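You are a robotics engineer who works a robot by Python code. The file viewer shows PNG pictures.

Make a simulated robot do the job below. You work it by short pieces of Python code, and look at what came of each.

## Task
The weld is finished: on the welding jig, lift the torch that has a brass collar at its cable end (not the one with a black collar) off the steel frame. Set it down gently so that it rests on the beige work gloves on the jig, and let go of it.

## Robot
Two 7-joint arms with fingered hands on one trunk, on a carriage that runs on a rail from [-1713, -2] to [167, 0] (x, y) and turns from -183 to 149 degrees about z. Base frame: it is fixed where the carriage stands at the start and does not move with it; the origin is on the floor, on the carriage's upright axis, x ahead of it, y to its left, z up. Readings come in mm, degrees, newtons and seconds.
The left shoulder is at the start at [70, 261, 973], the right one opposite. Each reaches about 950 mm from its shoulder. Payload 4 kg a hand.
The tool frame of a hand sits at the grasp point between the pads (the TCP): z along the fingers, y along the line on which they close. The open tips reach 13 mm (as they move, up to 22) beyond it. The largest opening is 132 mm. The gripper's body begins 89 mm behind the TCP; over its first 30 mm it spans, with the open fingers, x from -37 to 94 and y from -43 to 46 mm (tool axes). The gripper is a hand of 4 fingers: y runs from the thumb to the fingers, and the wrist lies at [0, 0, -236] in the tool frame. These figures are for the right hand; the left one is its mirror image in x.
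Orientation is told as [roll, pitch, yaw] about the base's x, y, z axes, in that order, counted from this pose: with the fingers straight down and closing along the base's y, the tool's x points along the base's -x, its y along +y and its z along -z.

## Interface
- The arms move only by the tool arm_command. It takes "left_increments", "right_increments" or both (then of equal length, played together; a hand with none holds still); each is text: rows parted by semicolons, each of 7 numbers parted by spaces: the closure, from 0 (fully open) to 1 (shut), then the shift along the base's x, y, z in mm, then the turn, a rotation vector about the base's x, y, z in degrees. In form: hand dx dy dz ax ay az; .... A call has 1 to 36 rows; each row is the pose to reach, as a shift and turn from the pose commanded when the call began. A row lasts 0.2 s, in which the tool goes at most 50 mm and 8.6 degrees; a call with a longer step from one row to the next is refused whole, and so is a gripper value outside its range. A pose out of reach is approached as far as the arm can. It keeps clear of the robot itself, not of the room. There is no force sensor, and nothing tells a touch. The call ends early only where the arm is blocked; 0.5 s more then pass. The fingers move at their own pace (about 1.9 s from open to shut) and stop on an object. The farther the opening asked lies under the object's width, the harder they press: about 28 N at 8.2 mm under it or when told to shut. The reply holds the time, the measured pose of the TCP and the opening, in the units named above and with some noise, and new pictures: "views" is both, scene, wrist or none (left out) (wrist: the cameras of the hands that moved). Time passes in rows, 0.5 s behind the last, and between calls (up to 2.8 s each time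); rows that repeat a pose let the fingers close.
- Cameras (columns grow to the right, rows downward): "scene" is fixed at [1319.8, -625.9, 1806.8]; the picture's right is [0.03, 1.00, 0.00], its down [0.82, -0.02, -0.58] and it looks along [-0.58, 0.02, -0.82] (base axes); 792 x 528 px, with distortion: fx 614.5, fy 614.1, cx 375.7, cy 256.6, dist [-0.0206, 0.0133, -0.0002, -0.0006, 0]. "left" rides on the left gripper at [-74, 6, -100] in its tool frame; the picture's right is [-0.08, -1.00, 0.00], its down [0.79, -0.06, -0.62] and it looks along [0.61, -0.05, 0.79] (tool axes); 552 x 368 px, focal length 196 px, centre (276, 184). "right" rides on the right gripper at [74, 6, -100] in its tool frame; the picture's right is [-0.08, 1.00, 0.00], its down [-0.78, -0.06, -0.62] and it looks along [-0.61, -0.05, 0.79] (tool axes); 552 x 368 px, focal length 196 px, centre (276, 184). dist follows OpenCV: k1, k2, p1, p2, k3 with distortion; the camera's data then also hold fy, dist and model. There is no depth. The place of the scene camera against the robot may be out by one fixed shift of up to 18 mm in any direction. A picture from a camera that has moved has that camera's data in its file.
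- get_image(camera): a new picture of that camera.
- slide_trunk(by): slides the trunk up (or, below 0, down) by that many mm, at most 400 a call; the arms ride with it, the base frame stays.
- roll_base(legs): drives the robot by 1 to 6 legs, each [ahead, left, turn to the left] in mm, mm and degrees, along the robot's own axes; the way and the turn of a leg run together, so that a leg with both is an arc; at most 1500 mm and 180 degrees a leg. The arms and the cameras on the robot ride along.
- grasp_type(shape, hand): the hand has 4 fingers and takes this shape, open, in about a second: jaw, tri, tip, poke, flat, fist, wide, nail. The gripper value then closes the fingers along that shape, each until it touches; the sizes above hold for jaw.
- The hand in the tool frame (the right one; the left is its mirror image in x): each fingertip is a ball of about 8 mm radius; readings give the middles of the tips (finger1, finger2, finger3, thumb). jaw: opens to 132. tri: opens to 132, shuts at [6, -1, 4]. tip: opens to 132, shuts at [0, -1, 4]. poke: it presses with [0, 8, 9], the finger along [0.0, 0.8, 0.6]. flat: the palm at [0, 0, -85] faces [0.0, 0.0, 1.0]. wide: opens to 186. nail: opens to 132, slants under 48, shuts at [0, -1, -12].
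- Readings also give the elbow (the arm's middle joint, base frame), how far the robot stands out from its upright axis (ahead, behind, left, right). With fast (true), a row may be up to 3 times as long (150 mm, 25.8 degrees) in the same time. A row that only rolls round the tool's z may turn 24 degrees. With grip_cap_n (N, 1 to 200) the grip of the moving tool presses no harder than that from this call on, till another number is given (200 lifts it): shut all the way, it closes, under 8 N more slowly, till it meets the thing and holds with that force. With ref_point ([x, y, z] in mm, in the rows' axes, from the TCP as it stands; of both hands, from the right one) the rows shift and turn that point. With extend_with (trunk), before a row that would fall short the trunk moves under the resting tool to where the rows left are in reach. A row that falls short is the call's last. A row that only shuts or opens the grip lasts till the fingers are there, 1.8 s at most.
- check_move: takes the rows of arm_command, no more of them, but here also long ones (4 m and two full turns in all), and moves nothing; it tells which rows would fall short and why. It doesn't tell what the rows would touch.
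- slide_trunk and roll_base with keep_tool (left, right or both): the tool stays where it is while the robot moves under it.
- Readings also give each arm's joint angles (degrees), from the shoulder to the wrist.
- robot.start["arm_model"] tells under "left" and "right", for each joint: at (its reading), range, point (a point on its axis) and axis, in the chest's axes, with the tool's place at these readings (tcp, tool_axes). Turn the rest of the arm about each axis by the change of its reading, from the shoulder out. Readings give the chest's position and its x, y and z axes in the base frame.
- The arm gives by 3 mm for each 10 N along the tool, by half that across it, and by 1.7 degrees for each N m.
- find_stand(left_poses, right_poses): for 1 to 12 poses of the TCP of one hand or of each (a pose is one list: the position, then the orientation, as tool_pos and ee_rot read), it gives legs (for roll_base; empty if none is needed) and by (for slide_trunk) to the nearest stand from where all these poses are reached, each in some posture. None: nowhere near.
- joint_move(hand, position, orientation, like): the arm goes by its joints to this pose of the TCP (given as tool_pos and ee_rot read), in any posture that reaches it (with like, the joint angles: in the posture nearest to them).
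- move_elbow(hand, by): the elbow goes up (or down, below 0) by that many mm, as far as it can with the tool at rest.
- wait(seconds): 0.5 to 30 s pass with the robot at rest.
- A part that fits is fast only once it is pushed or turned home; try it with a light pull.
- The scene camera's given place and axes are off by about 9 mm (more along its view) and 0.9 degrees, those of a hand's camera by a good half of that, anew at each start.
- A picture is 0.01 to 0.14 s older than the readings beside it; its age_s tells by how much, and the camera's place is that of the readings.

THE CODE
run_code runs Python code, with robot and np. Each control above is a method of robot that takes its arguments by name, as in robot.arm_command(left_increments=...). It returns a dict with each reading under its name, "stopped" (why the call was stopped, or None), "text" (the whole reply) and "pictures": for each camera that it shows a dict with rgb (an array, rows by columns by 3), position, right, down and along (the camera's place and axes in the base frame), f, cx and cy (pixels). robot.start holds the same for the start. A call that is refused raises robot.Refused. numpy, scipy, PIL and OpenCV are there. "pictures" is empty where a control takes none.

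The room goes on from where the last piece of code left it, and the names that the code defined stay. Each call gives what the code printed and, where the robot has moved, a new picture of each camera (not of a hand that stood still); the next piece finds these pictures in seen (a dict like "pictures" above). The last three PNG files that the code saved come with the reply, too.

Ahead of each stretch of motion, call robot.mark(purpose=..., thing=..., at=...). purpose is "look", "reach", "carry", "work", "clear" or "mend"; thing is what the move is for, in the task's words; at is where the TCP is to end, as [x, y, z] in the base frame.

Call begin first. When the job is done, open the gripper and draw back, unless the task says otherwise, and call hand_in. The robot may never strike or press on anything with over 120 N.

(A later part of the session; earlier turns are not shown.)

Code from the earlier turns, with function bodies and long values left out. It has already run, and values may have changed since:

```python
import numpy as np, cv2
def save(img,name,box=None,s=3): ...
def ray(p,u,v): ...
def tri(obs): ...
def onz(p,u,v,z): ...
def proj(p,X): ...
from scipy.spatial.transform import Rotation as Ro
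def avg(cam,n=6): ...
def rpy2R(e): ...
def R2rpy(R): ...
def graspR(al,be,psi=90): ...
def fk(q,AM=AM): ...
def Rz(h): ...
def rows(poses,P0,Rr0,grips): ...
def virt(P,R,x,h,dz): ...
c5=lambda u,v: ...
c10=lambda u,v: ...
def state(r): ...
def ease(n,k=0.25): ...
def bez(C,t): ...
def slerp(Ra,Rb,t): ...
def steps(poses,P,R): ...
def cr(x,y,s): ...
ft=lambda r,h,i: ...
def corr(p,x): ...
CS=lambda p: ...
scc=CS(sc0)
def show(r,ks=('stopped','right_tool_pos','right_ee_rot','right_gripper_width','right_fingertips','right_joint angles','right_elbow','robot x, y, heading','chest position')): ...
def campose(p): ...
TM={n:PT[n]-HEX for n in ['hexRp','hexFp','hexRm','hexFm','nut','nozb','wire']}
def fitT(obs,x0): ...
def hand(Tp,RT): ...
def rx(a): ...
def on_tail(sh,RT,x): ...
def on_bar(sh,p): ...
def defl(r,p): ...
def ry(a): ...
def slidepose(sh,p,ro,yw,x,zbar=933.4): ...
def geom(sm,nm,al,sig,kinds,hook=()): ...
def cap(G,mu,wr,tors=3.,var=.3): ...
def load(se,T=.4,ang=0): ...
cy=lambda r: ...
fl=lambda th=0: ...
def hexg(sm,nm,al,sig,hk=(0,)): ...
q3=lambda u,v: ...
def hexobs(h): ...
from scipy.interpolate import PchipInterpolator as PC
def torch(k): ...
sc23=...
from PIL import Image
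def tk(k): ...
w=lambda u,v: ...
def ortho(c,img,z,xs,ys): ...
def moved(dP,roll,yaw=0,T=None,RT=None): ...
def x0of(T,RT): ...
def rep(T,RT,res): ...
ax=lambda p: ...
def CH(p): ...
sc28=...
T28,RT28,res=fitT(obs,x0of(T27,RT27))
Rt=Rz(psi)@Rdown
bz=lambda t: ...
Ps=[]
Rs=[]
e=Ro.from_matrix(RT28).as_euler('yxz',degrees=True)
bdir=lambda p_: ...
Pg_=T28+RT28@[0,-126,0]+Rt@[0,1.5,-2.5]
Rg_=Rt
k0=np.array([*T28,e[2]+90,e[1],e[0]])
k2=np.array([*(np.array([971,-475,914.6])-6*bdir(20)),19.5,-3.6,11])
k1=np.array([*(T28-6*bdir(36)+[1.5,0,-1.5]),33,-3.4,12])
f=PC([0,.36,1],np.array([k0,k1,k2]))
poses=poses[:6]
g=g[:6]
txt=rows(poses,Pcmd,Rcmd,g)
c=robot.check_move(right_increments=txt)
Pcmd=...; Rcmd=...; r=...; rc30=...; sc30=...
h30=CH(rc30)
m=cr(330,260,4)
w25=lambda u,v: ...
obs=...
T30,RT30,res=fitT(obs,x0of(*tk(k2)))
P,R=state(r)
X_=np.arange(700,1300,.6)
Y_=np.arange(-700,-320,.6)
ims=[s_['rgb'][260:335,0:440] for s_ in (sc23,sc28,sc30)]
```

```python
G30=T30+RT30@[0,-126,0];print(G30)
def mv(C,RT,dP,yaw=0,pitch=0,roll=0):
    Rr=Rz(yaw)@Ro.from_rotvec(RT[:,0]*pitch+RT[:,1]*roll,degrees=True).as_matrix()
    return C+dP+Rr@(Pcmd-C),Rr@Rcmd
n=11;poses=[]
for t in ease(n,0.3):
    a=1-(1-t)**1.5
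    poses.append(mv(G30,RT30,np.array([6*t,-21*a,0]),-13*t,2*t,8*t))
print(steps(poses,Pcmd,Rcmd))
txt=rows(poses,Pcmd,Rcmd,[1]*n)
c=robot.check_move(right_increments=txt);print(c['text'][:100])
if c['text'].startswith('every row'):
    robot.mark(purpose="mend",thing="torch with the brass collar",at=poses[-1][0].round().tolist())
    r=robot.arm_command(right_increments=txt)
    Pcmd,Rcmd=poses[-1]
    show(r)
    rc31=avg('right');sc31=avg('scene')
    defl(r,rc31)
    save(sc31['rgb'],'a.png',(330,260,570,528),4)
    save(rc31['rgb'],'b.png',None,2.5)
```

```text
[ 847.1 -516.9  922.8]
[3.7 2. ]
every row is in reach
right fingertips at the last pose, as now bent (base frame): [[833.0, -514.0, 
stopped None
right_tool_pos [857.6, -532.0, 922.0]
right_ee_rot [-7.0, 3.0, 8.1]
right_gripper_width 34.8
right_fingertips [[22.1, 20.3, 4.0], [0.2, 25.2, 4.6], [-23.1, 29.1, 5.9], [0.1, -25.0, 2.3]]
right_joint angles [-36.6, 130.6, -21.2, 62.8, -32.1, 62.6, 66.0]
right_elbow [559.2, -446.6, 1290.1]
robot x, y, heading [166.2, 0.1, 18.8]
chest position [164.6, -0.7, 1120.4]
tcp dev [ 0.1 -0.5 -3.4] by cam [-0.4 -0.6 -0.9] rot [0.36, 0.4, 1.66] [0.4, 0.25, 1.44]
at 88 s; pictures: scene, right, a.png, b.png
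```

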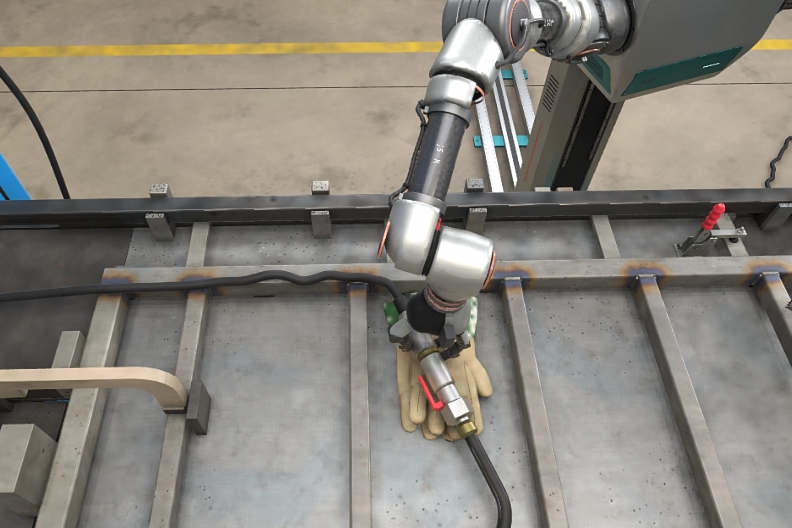

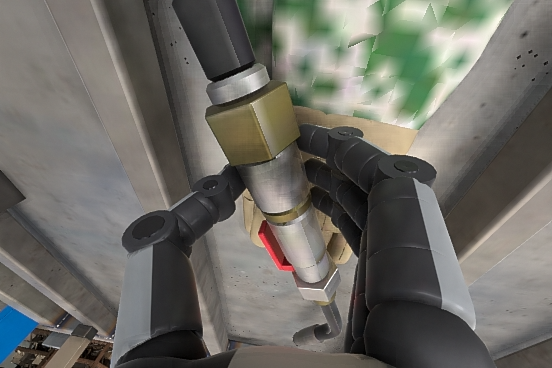

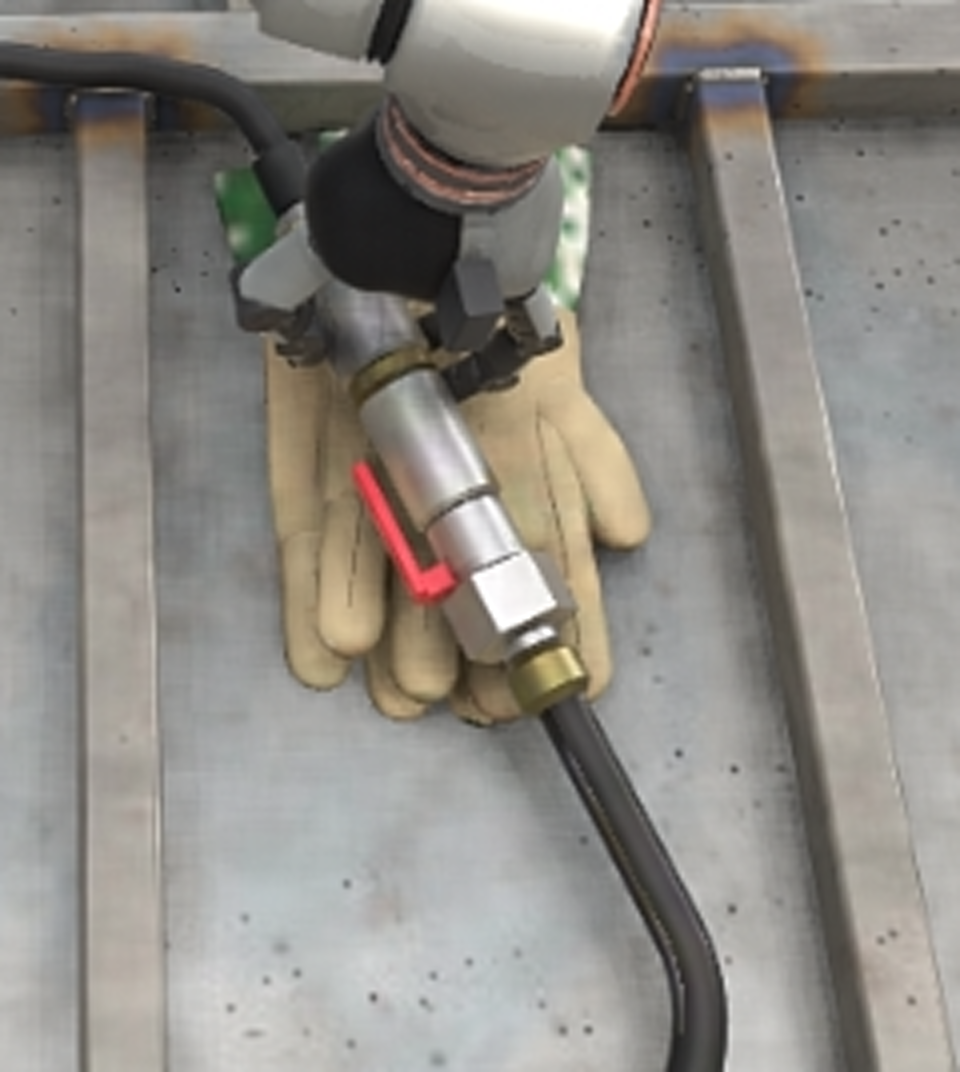

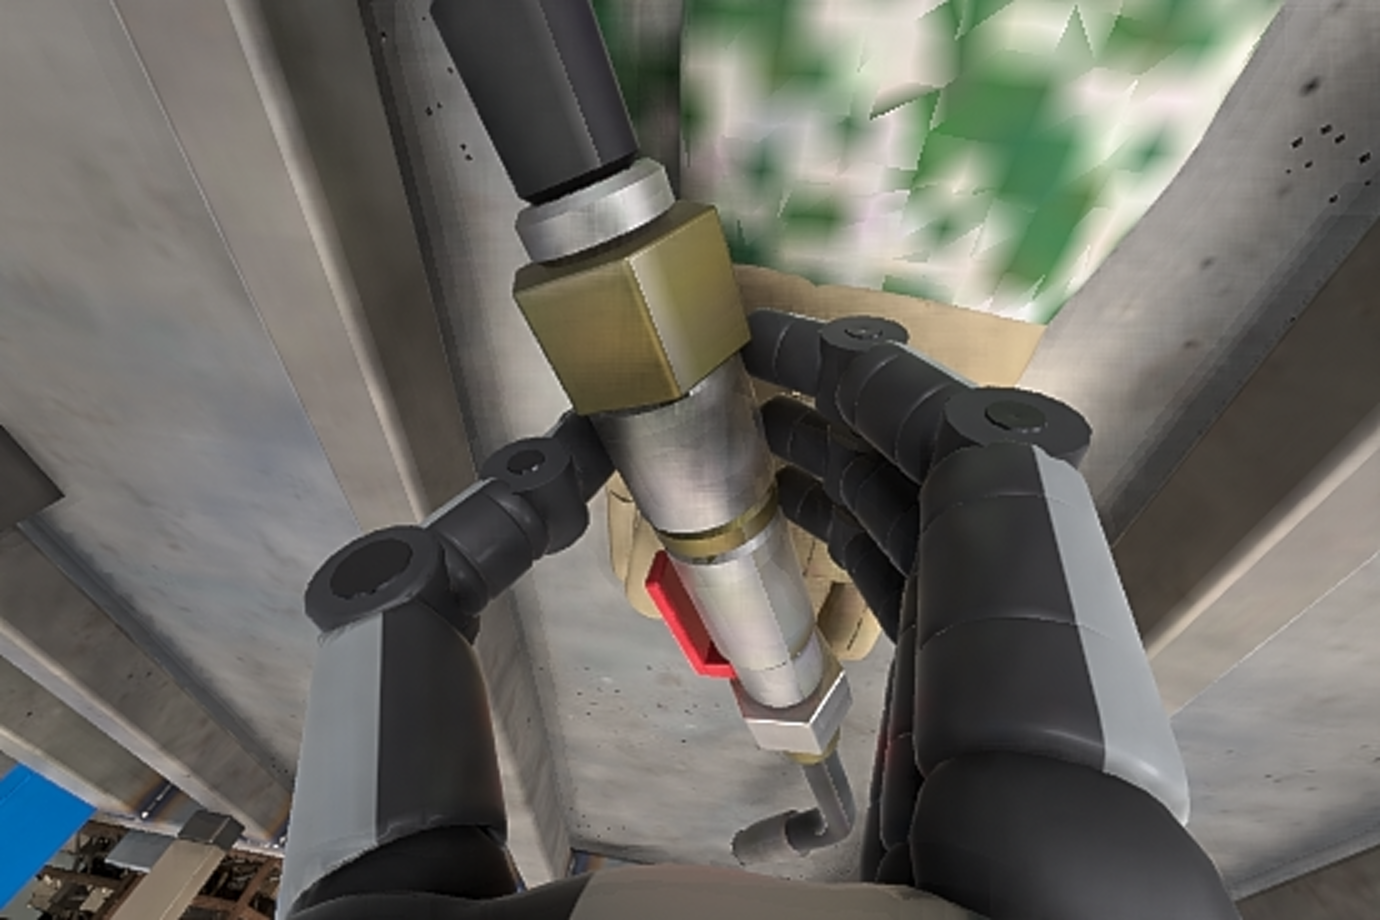

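```python
h31=CH(rc31);m=cr(330,260,4)
obs=[(h31,'hexRp',w25(745,718),1),(h31,'hexRm',w25(808,724),1),(h31,'hexFm',w25(822,755),1),(h31,'hexFp',w25(760,749),1),(h31,'nozb',w25(803,833),1),(h31,'wire',w25(735,850),.3),
(scc,'tail',m(275,160),1),(scc,'ring',m(398,380),1),(scc,'nut',m(548,680),1),(scc,'hexRp',m(472,577),1),(scc,'hexRm',m(524,553),1),(scc,'hexFm',m(556,606),1),(scc,'hexFp',m(501,632),1)]
T31,RT31,res=fitT(obs,x0of(*tk(k2)));rep(T31,RT31,res)
P,R=state(r)
for t_ in r['right_fingertips']:print((RT31.T@(P+R@np.array(t_)-T31)).round(1),(P+R@np.array(t_)).round(0))
for uv in [(682,20),(680,190)]:print('glove edge',onz(h31,*w25(*uv),888))
Image.fromarray(np.hstack([ortho(scc,sc31['rgb'],916,X_,Y_),ortho(h31,rc31['rgb'],890,X_,Y_)])).save('a.png')
ims=[s_['rgb'][260:335,0:440] for s_ in (sc28,sc30,sc31)]
save(np.vstack(ims),'b.png',None,3.3)
```

```text
[ 971.  -484.7  918. ] [ 12.6  -1.5 -67.6] [ 0.2  0.2  0.1  0.1 -0.7 -0.2  0.2 -1.2 -1.   2.6  0.9 -0.6 -0.5 -2.2
 -1.1 -0.8  1.8 -0.4  0.2  0.8  0.6 -0.5  0.3  0.7  0.   1.1]
tail [ 772.3 -566.7  923.5]
collar [ 819.9 -547.1  922.1]
ring [ 875.8 -524.   920.6]
nut [ 997.8 -473.6  917.5]
nozb [1154.6 -445.8  909.8]
wire [1234.4 -472.8  894.4]
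neck [1089.3 -435.9  914.7] [1112.6 -434.7  912.4] tip [1224.4 -468.2  895.7] trig [ 914.8 -540.5  908. ] [ 970.2 -517.6  906.4]
[ -22.5 -139.6   -9.9] [ 833. -516.  917.]
[ -21.4 -117.3  -11.5] [ 854. -508.  914.]
[-18.8 -93.8 -13.4] [ 876. -501.  911.]
[  23.8 -129.2    6.9] [ 861. -557.  923.]
glove edge [ 774.8 -543.   888. ]
glove edge [ 806.8 -541.9  888. ]
at 88 s; pictures: a.png, b.png
```

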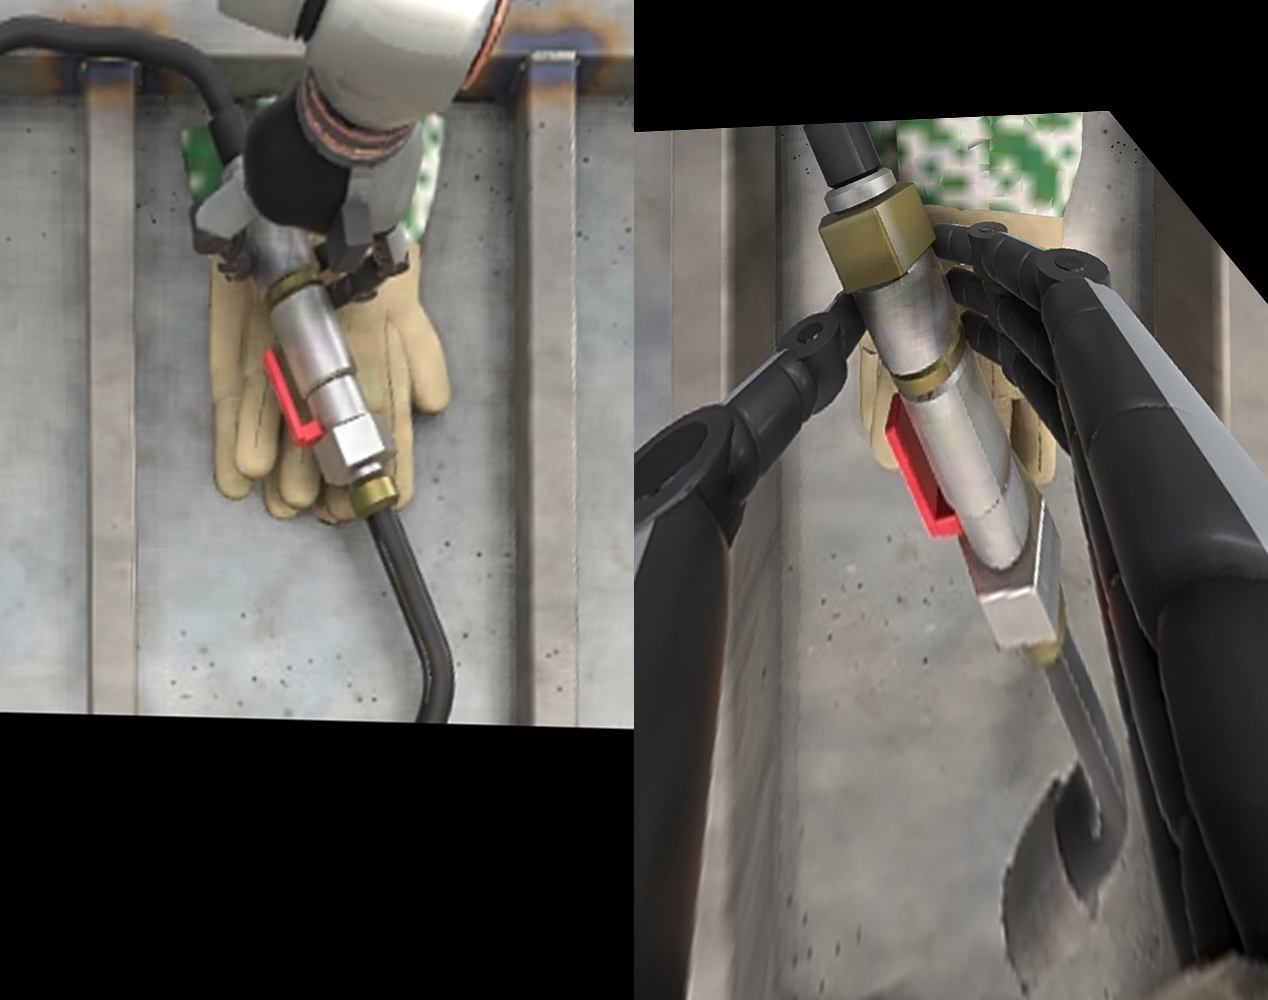

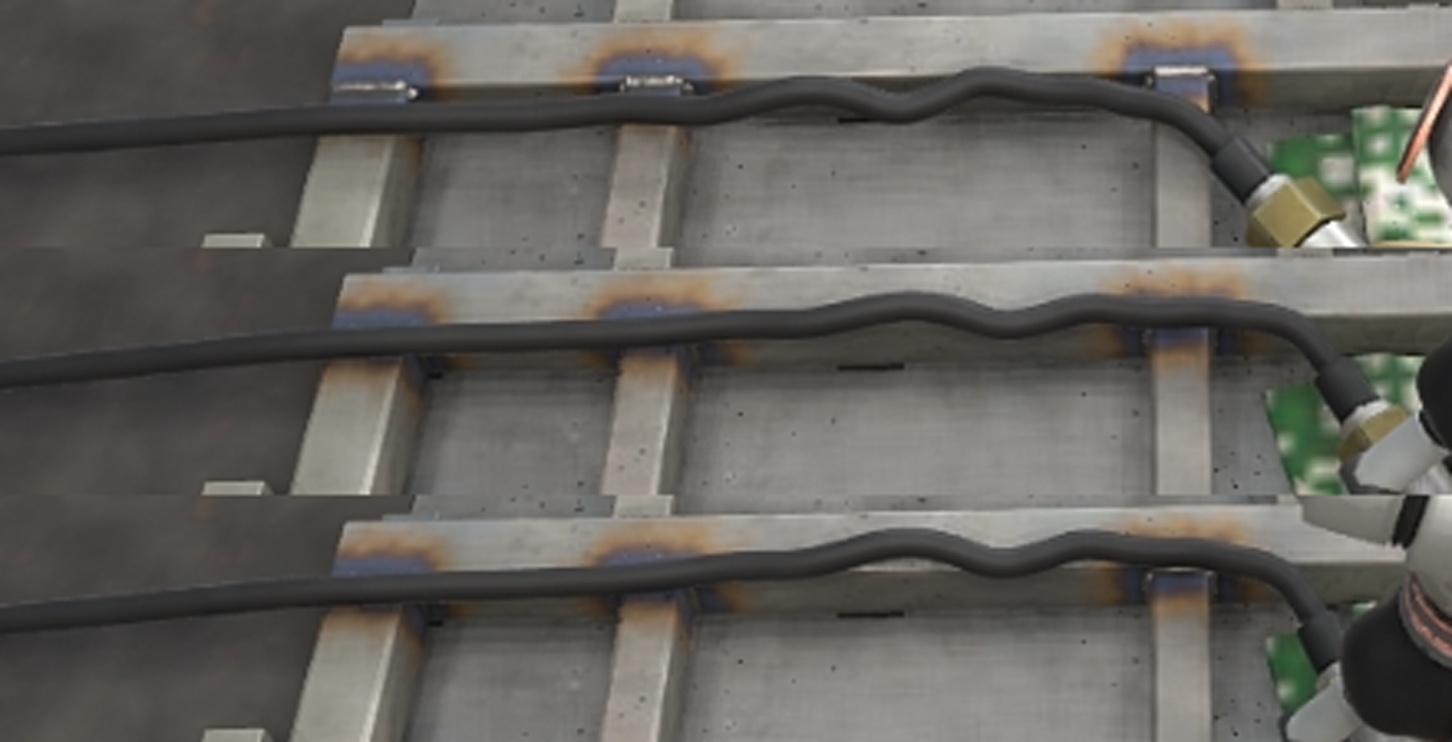

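```python
G31=T31+RT31@[0,-126,0];print(G31)
n=9;poses=[]
for i,t in enumerate(ease(n,0.3)):
    tz=1-(1-(i+1)/n)**1.6
    poses.append(mv(G31,RT31,6*t*bdir(22.4)+np.array([0,0,-10*tz]),2*t,0,16*t))
print(steps(poses,Pcmd,Rcmd))
txt=rows(poses,Pcmd,Rcmd,[1]*n)
c=robot.check_move(right_increments=txt);print(c['text'][:100])
if c['text'].startswith('every row'):
    robot.mark(purpose="carry",thing="torch with the brass collar",at=poses[-1][0].round().tolist())
    r=robot.arm_command(right_increments=txt)
    Pcmd,Rcmd=poses[-1]
    show(r)
    rc32=avg('right');sc32=avg('scene')
    defl(r,rc32)
    save(sc32['rgb'],'a.png',(330,260,570,528),4)
    save(rc32['rgb'],'b.png',None,2.5)
```

```text
[ 854.6 -532.8  921.2]
[1.8 2.5]
every row is in reach
right fingertips at the last pose, as now bent (base frame): [[835.0, -521.0, 
stopped None
right_tool_pos [860.9, -537.5, 917.9]
right_ee_rot [7.8, 6.5, 10.3]
right_gripper_width 34.6
right_fingertips [[23.0, 20.5, 4.0], [0.2, 25.2, 4.6], [-22.8, 28.2, 5.2], [-0.4, -25.2, 1.3]]
right_joint angles [-50.2, 124.6, -12.8, 43.1, -19.1, 80.9, 51.9]
right_elbow [583.4, -460.4, 1228.4]
robot x, y, heading [166.2, 0.1, 18.8]
chest position [162.5, -0.8, 1121.0]
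tcp dev [0.6 0.5 2.6] by cam [-0.6 -0.   3.5] rot [-0.16, -0.5, 1.02] [-0.04, -0.61, 0.71]
at 90 s; pictures: scene, right, a.png, b.png
```

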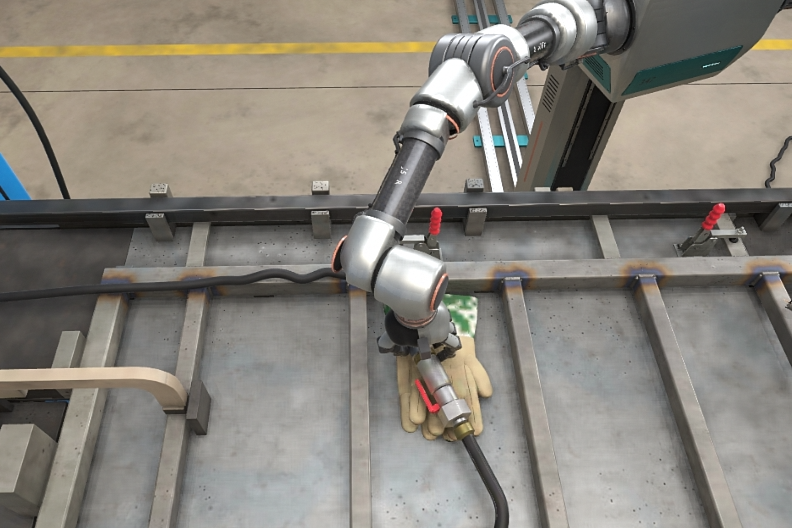

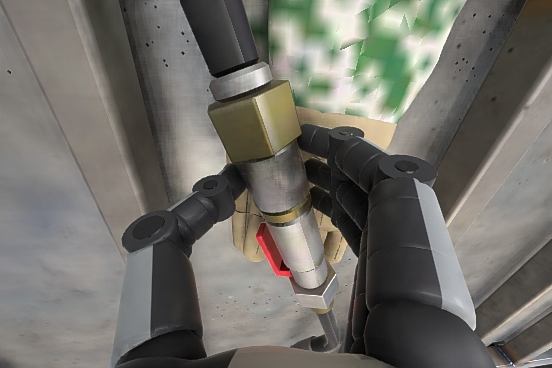

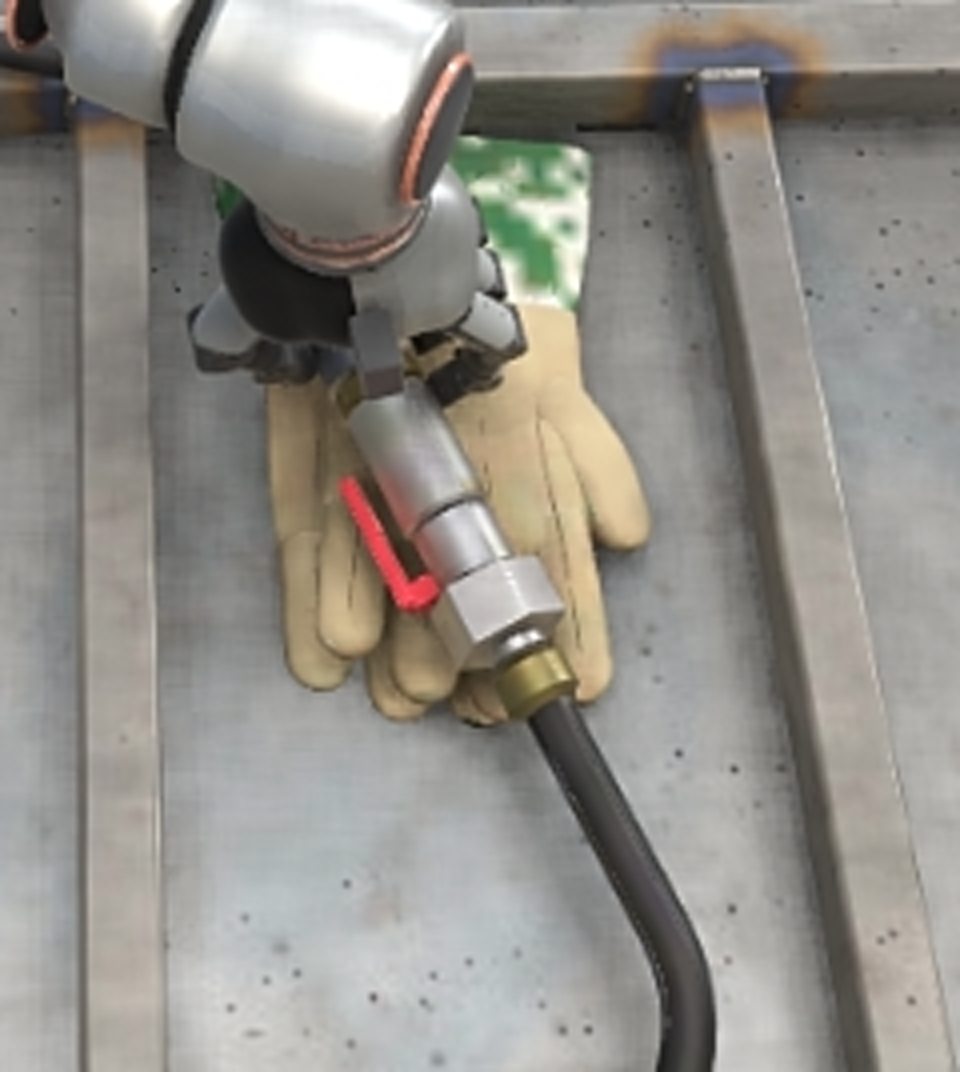

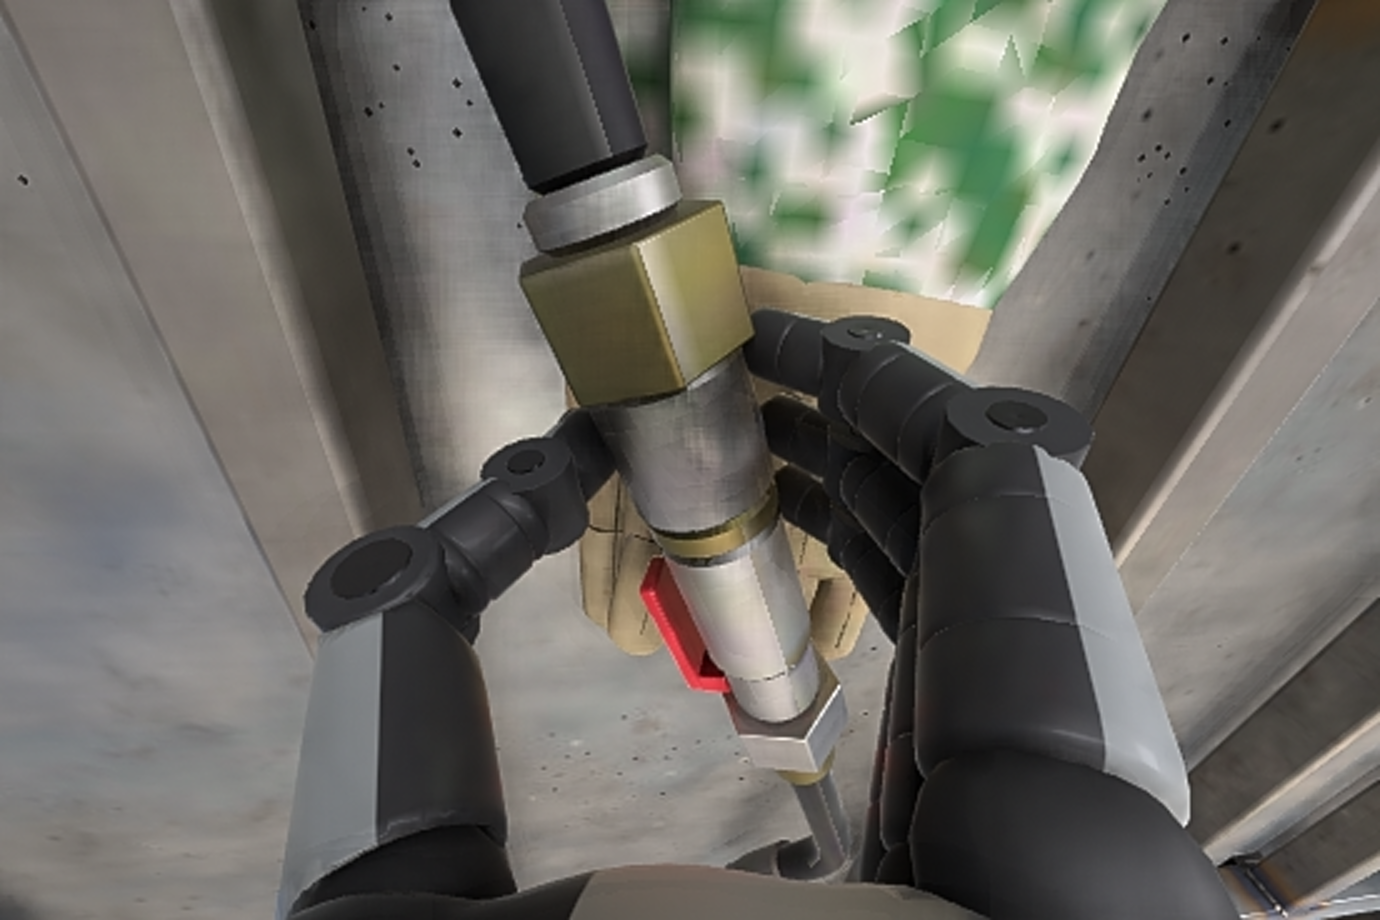

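```python
h32=CH(rc32);m=cr(330,260,4)
obs=[(h32,'hexRp',w25(742,734),1),(h32,'hexRm',w25(806,739),1),(h32,'hexFm',w25(816,772),1),(h32,'hexFp',w25(757,766),1),(h32,'nozb',w25(793,860),1),
(scc,'ring',m(381,388),.5),(scc,'nut',m(536,683),1),(scc,'hexRp',m(447,590),1),(scc,'hexRm',m(498,560),1),(scc,'hexFm',m(528,613),1),(scc,'hexFp',m(474,642),1)]
TM['colRm']=np.array([-11.7,-178,20.]);TM['colFm']=np.array([-11.7,-149,20.])
obs+=[(h32,'colRm',w25(637,245),.5),(h32,'colFm',w25(683,388),.5)]
T32,RT32,res=fitT(obs,x0of(T31,RT31));rep(T32,RT32,res)
P,R=state(r)
for t_ in r['right_fingertips']:print((RT32.T@(P+R@np.array(t_)-T32)).round(1),(P+R@np.array(t_)).round(0))
```

```text
[ 973.4 -490.6  918.3] [ 25.1  -0.8 -68.4] [-0.   0.9  0.5  0.7  0.6 -0.  -0.5 -0.6 -2.2 -0.1  0.2 -0.7  0.7  0.5
  0.2  0.7  0.6  0.1  0.6  1.4  0.4  1.7 -2.5 -6.6 -0.  -1.1]
tail [ 773.5 -569.9  921.3]
collar [ 821.4 -550.9  920.6]
ring [ 877.6 -528.5  919.7]
nut [1000.3 -479.9  918.3]
nozb [1156.9 -452.7  905.1]
wire [1234.7 -476.8  878.7]
neck [1092.3 -443.4  916.6] [1115.4 -442.   912.9] tip [1225.  -472.5  881.6] trig [ 915.2 -542.5  901.2] [ 971.  -520.4  900.4]
[ -20.3 -140.3  -10.5] [ 835. -521.  919.]
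[ -19.5 -117.1  -12.6] [ 856. -512.  917.]
[-17.1 -94.1 -14.2] [ 878. -505.  914.]
[  26.9 -126.8    5. ] [ 865. -562.  913.]
at 90 s; pictures: none, as the robot has not moved
```

```python
g=[.88,.80,.76,.72,.68,.64,.60,.57]
poses=[(Pcmd+np.array([0,0,2.5])*min(1,(i+1)/6),Rcmd) for i in range(len(g))]
robot.mark(purpose="clear",thing="torch with the brass collar",at=poses[-1][0].round().tolist())
r=robot.arm_command(right_increments=rows(poses,Pcmd,Rcmd,g))
Pcmd,Rcmd=poses[-1]
show(r)
rc33=avg('right');sc33=avg('scene')
defl(r,rc33)
save(sc33['rgb'],'a.png',(330,260,570,528),4)
save(rc33['rgb'],'b.png',None,2.5)
```

```text
stopped None
right_tool_pos [860.7, -537.6, 917.9]
right_ee_rot [7.9, 7.1, 9.5]
right_gripper_width 59.5
right_fingertips [[22.3, 36.6, 4.8], [-0.2, 36.1, 4.4], [-23.6, 34.8, 4.8], [-0.4, -41.9, 3.4]]
right_joint angles [-50.9, 124.7, -12.8, 42.5, -18.7, 81.5, 52.4]
right_elbow [587.0, -462.1, 1227.7]
robot x, y, heading [166.2, 0.1, 18.8]
chest position [164.5, -0.2, 1120.7]
tcp dev [0.4 0.4 0.1] by cam [0.1 0.5 2.2] rot [-0.17, 0.11, 0.21] [-0.08, 0.04, -0.01]
at 93 s; pictures: scene, right, a.png, b.png
```

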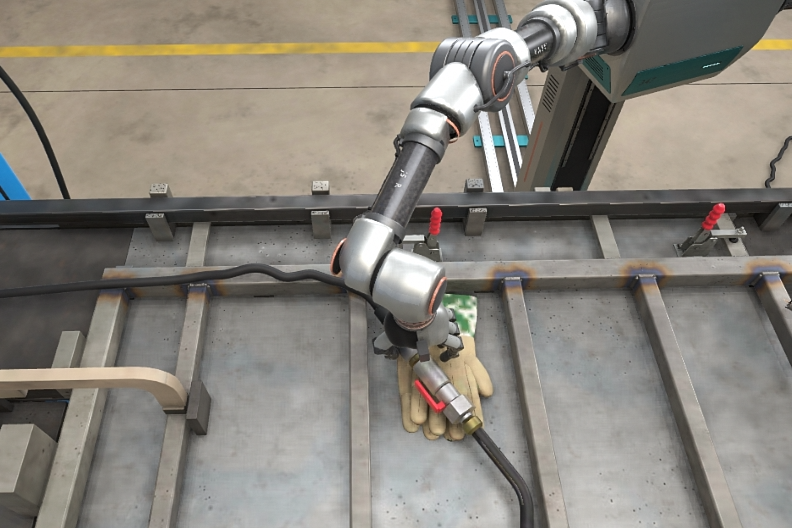

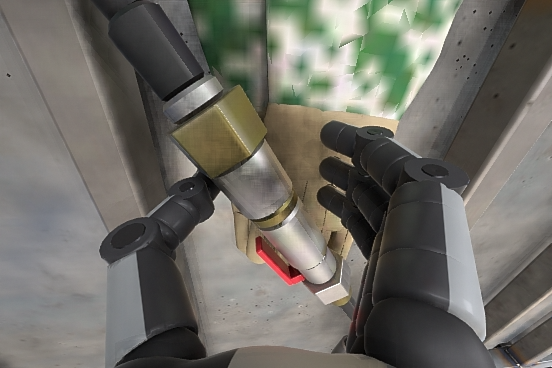

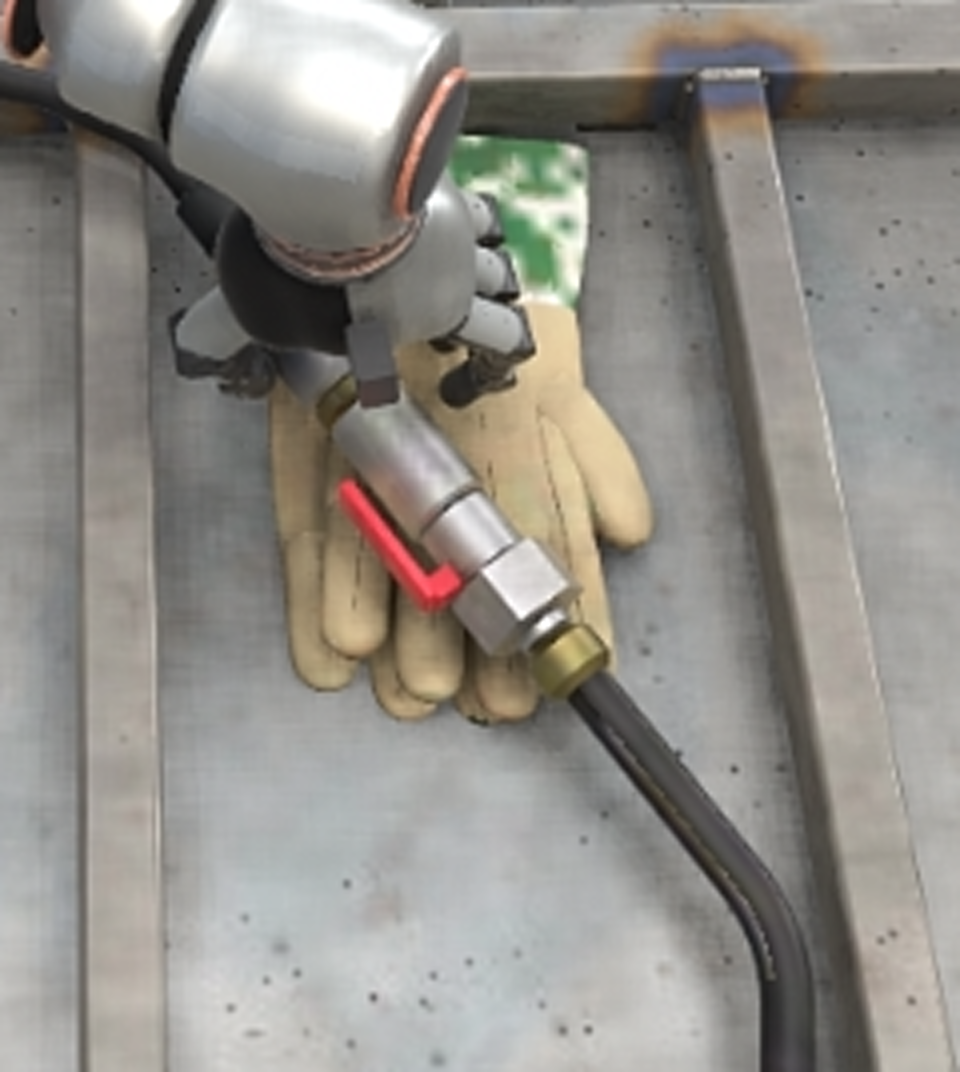

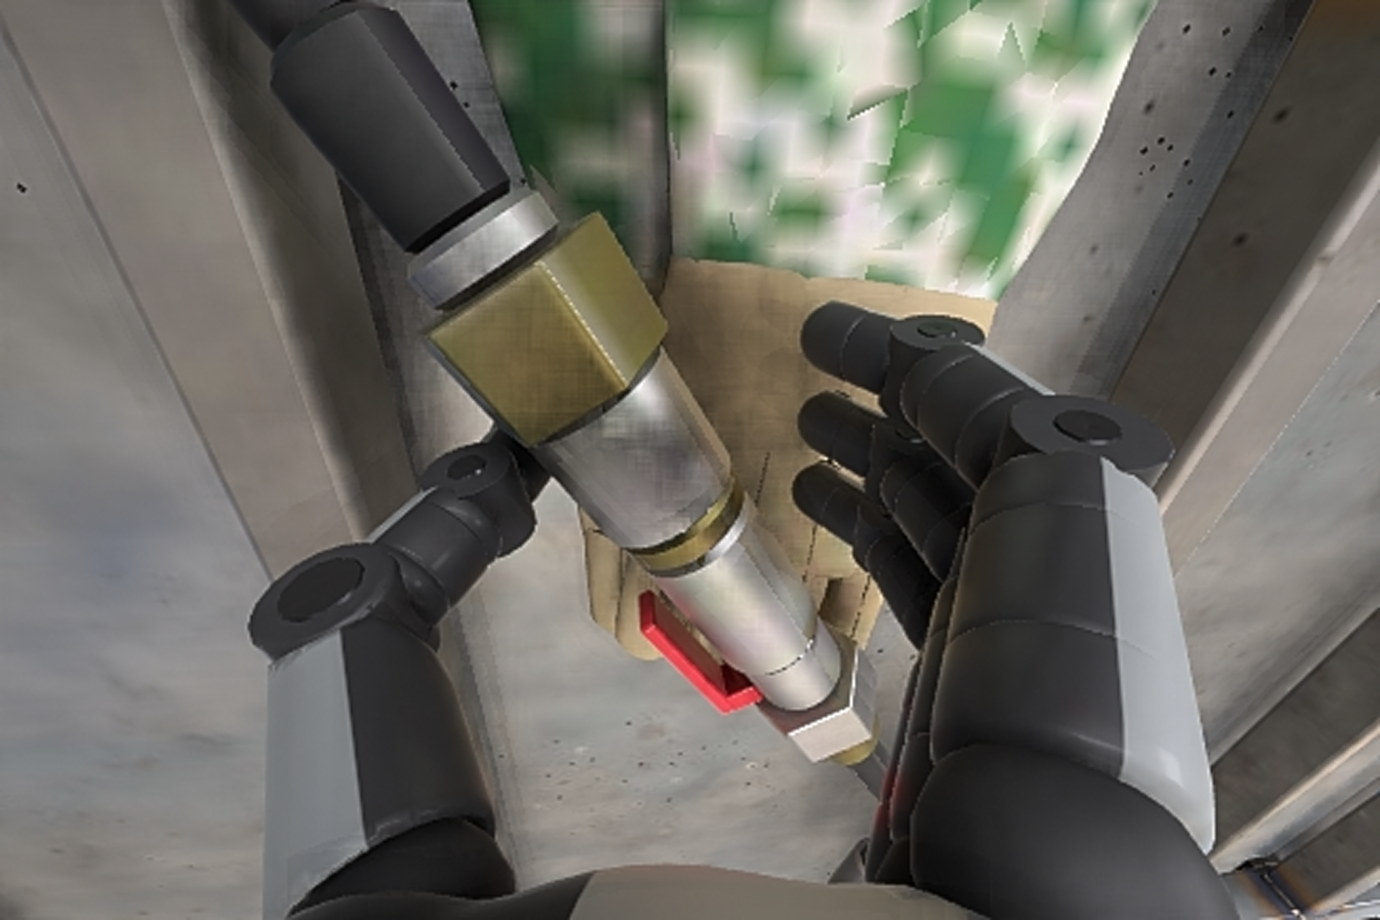

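```python
h33=CH(rc33);m=cr(330,260,4)
obs=[(h33,'hexRp',w25(788,735),1),(h33,'hexRm',w25(851,709),1),(h33,'hexFm',w25(872,738),1),(h33,'hexFp',w25(813,762),1),
(scc,'ring',m(352,402),.5),(scc,'nut',m(569,660),1),(scc,'hexRp',m(483,570),1),(scc,'hexRm',m(533,538),1),(scc,'hexFm',m(573,587),1),(scc,'hexFp',m(521,620),1),(scc,'tail',m(197,195),.5),(h33,'tail',w25(330,35),.3)]
obs+=[(h33,'colRm',w25(540,265),.3),(h33,'colFm',w25(628,390),.5)]
T33,RT33,res=fitT(obs,x0of(T31,RT31));rep(T33,RT33,res)
P,R=state(r)
for t_ in r['right_fingertips']:
    q=RT33.T@(P+R@np.array(t_)-T33);print(q.round(1),np.hypot(q[0],q[2]).round(1),(P+R@np.array(t_)).round(0))
save(rc33['rgb'],'a.png',(150,120,290,240),8)
ims=[s_['rgb'][255:335,0:440] for s_ in (sc28,sc31,sc32,sc33)]
save(np.vstack(ims),'b.png',None,3.3)
```

```text
[ 967.5 -481.5  917.4] [  4.   -1.2 -57.1] [ 0.9  0.7 -0.2 -0.2 -0.5  0.1 -0.1  0.1  1.  -1.4  1.4  0.6  0.8  1.
 -0.1  0.2 -0.   0.9  0.9  1.2  0.1 -1.2  0.1 -0.4 -2.6 -3.4 -1.3 -1.2]
tail [ 787.  -598.4  921.9]
collar [ 830.3 -570.4  920.8]
ring [ 881.  -537.5  919.5]
nut [ 991.8 -465.7  917.1]
nozb [1141.1 -409.8  915.2]
wire [1225.4 -422.9  908.4]
neck [1074.9 -412.   914.7] [1097.7 -406.7  913.7] tip [1214.7 -420.2  908.5] trig [ 923.2 -547.8  911.7] [ 973.6 -515.2  910.4]
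[ -53.6 -125.7   -2.9] 53.6 [ 833. -505.  921.]
[ -44.  -105.4   -4.2] 44.3 [ 855. -502.  918.]
[-33.5 -84.6  -6.5] 34.2 [ 878. -499.  915.]
[  27.1 -136.9   -9.6] 28.8 [ 867. -578.  909.]
at 93 s; pictures: a.png, b.png
```

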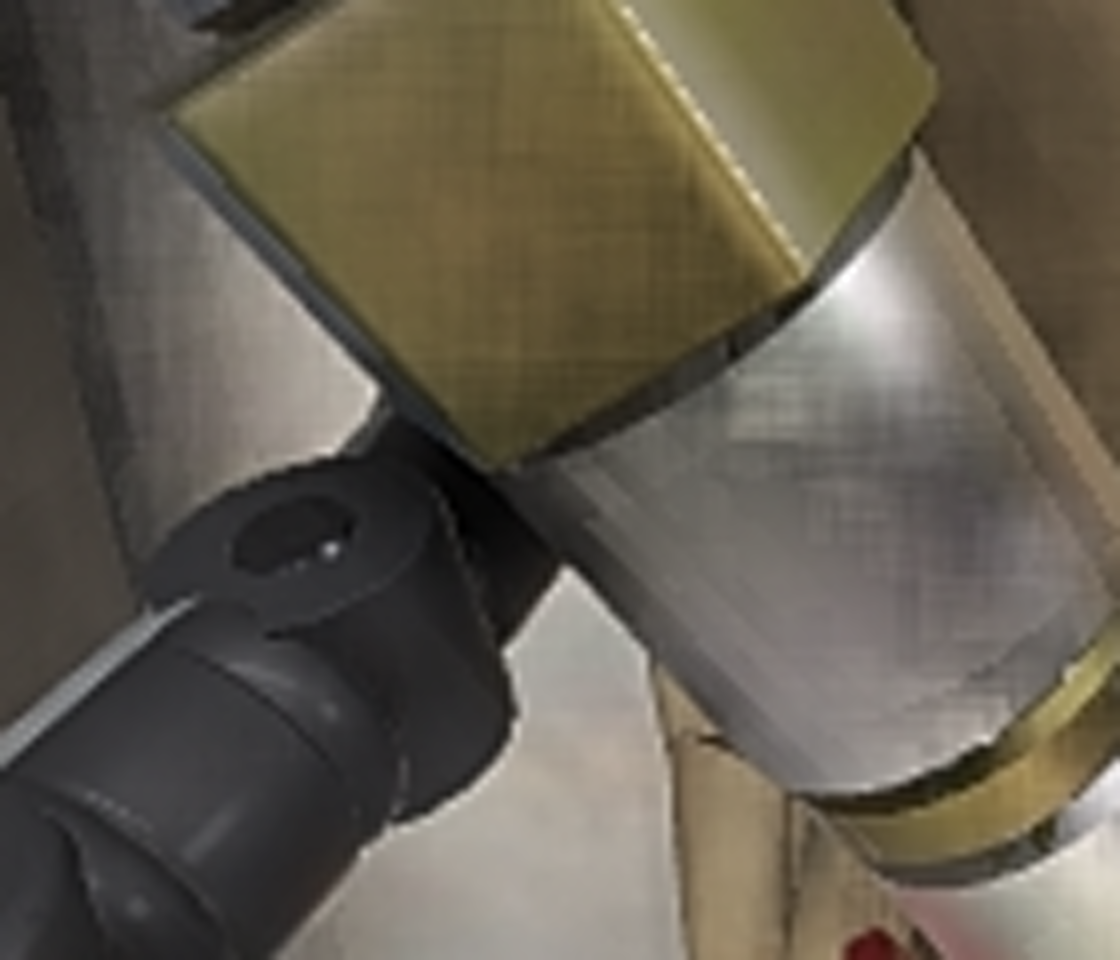

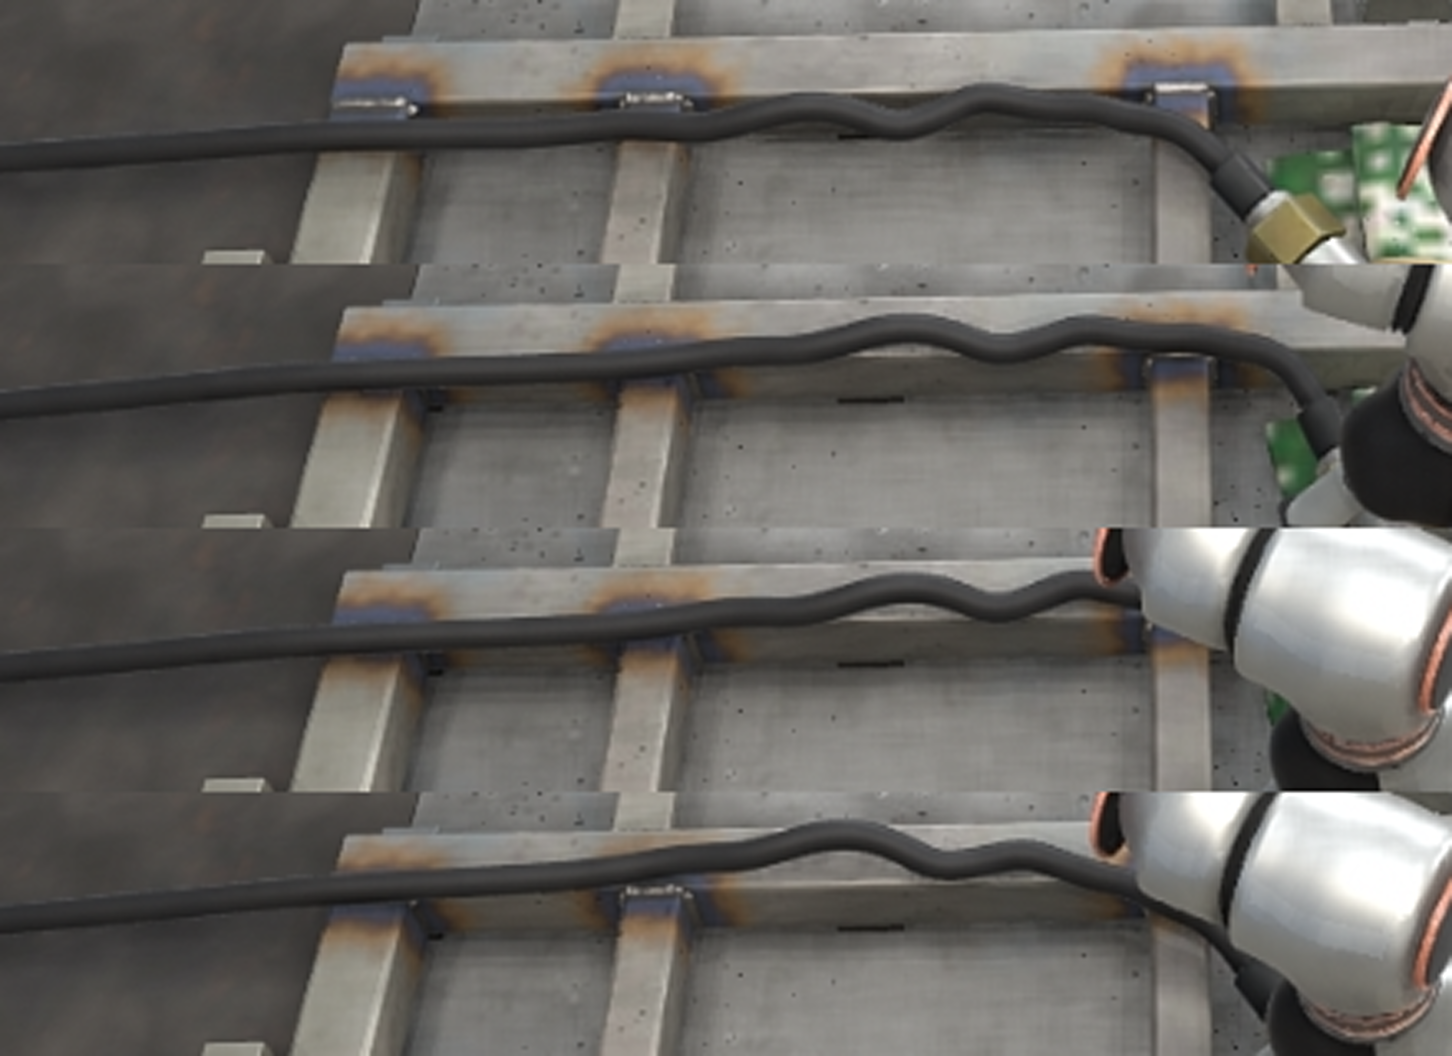

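```python
g=[.53,.49,.45]
r=robot.arm_command(right_increments=rows([(Pcmd,Rcmd)]*3,Pcmd,Rcmd,g))
show(r)
rc34=avg('right');sc34=avg('scene')
defl(r,rc34)
save(sc34['rgb'],'a.png',(330,260,570,528),4)
save(rc34['rgb'],'b.png',None,2.5)
```

```text
stopped None
right_tool_pos [860.8, -537.2, 918.0]
right_ee_rot [7.9, 7.1, 9.5]
right_gripper_width 73.8
right_fingertips [[23.2, 43.9, 5.2], [-0.5, 43.9, 5.3], [-22.9, 43.8, 5.1], [-0.7, -48.2, 4.3]]
right_joint angles [-50.9, 124.7, -12.8, 42.5, -18.7, 81.5, 52.4]
right_elbow [587.0, -462.1, 1227.7]
robot x, y, heading [166.2, 0.1, 18.8]
chest position [164.5, 0.0, 1120.7]
tcp dev [0.5 0.8 0.2] by cam [0.2 0.9 2.3] rot [-0.17, 0.11, 0.21] [-0.08, 0.06, 0.03]
at 94 s; pictures: scene, right, a.png, b.png
```

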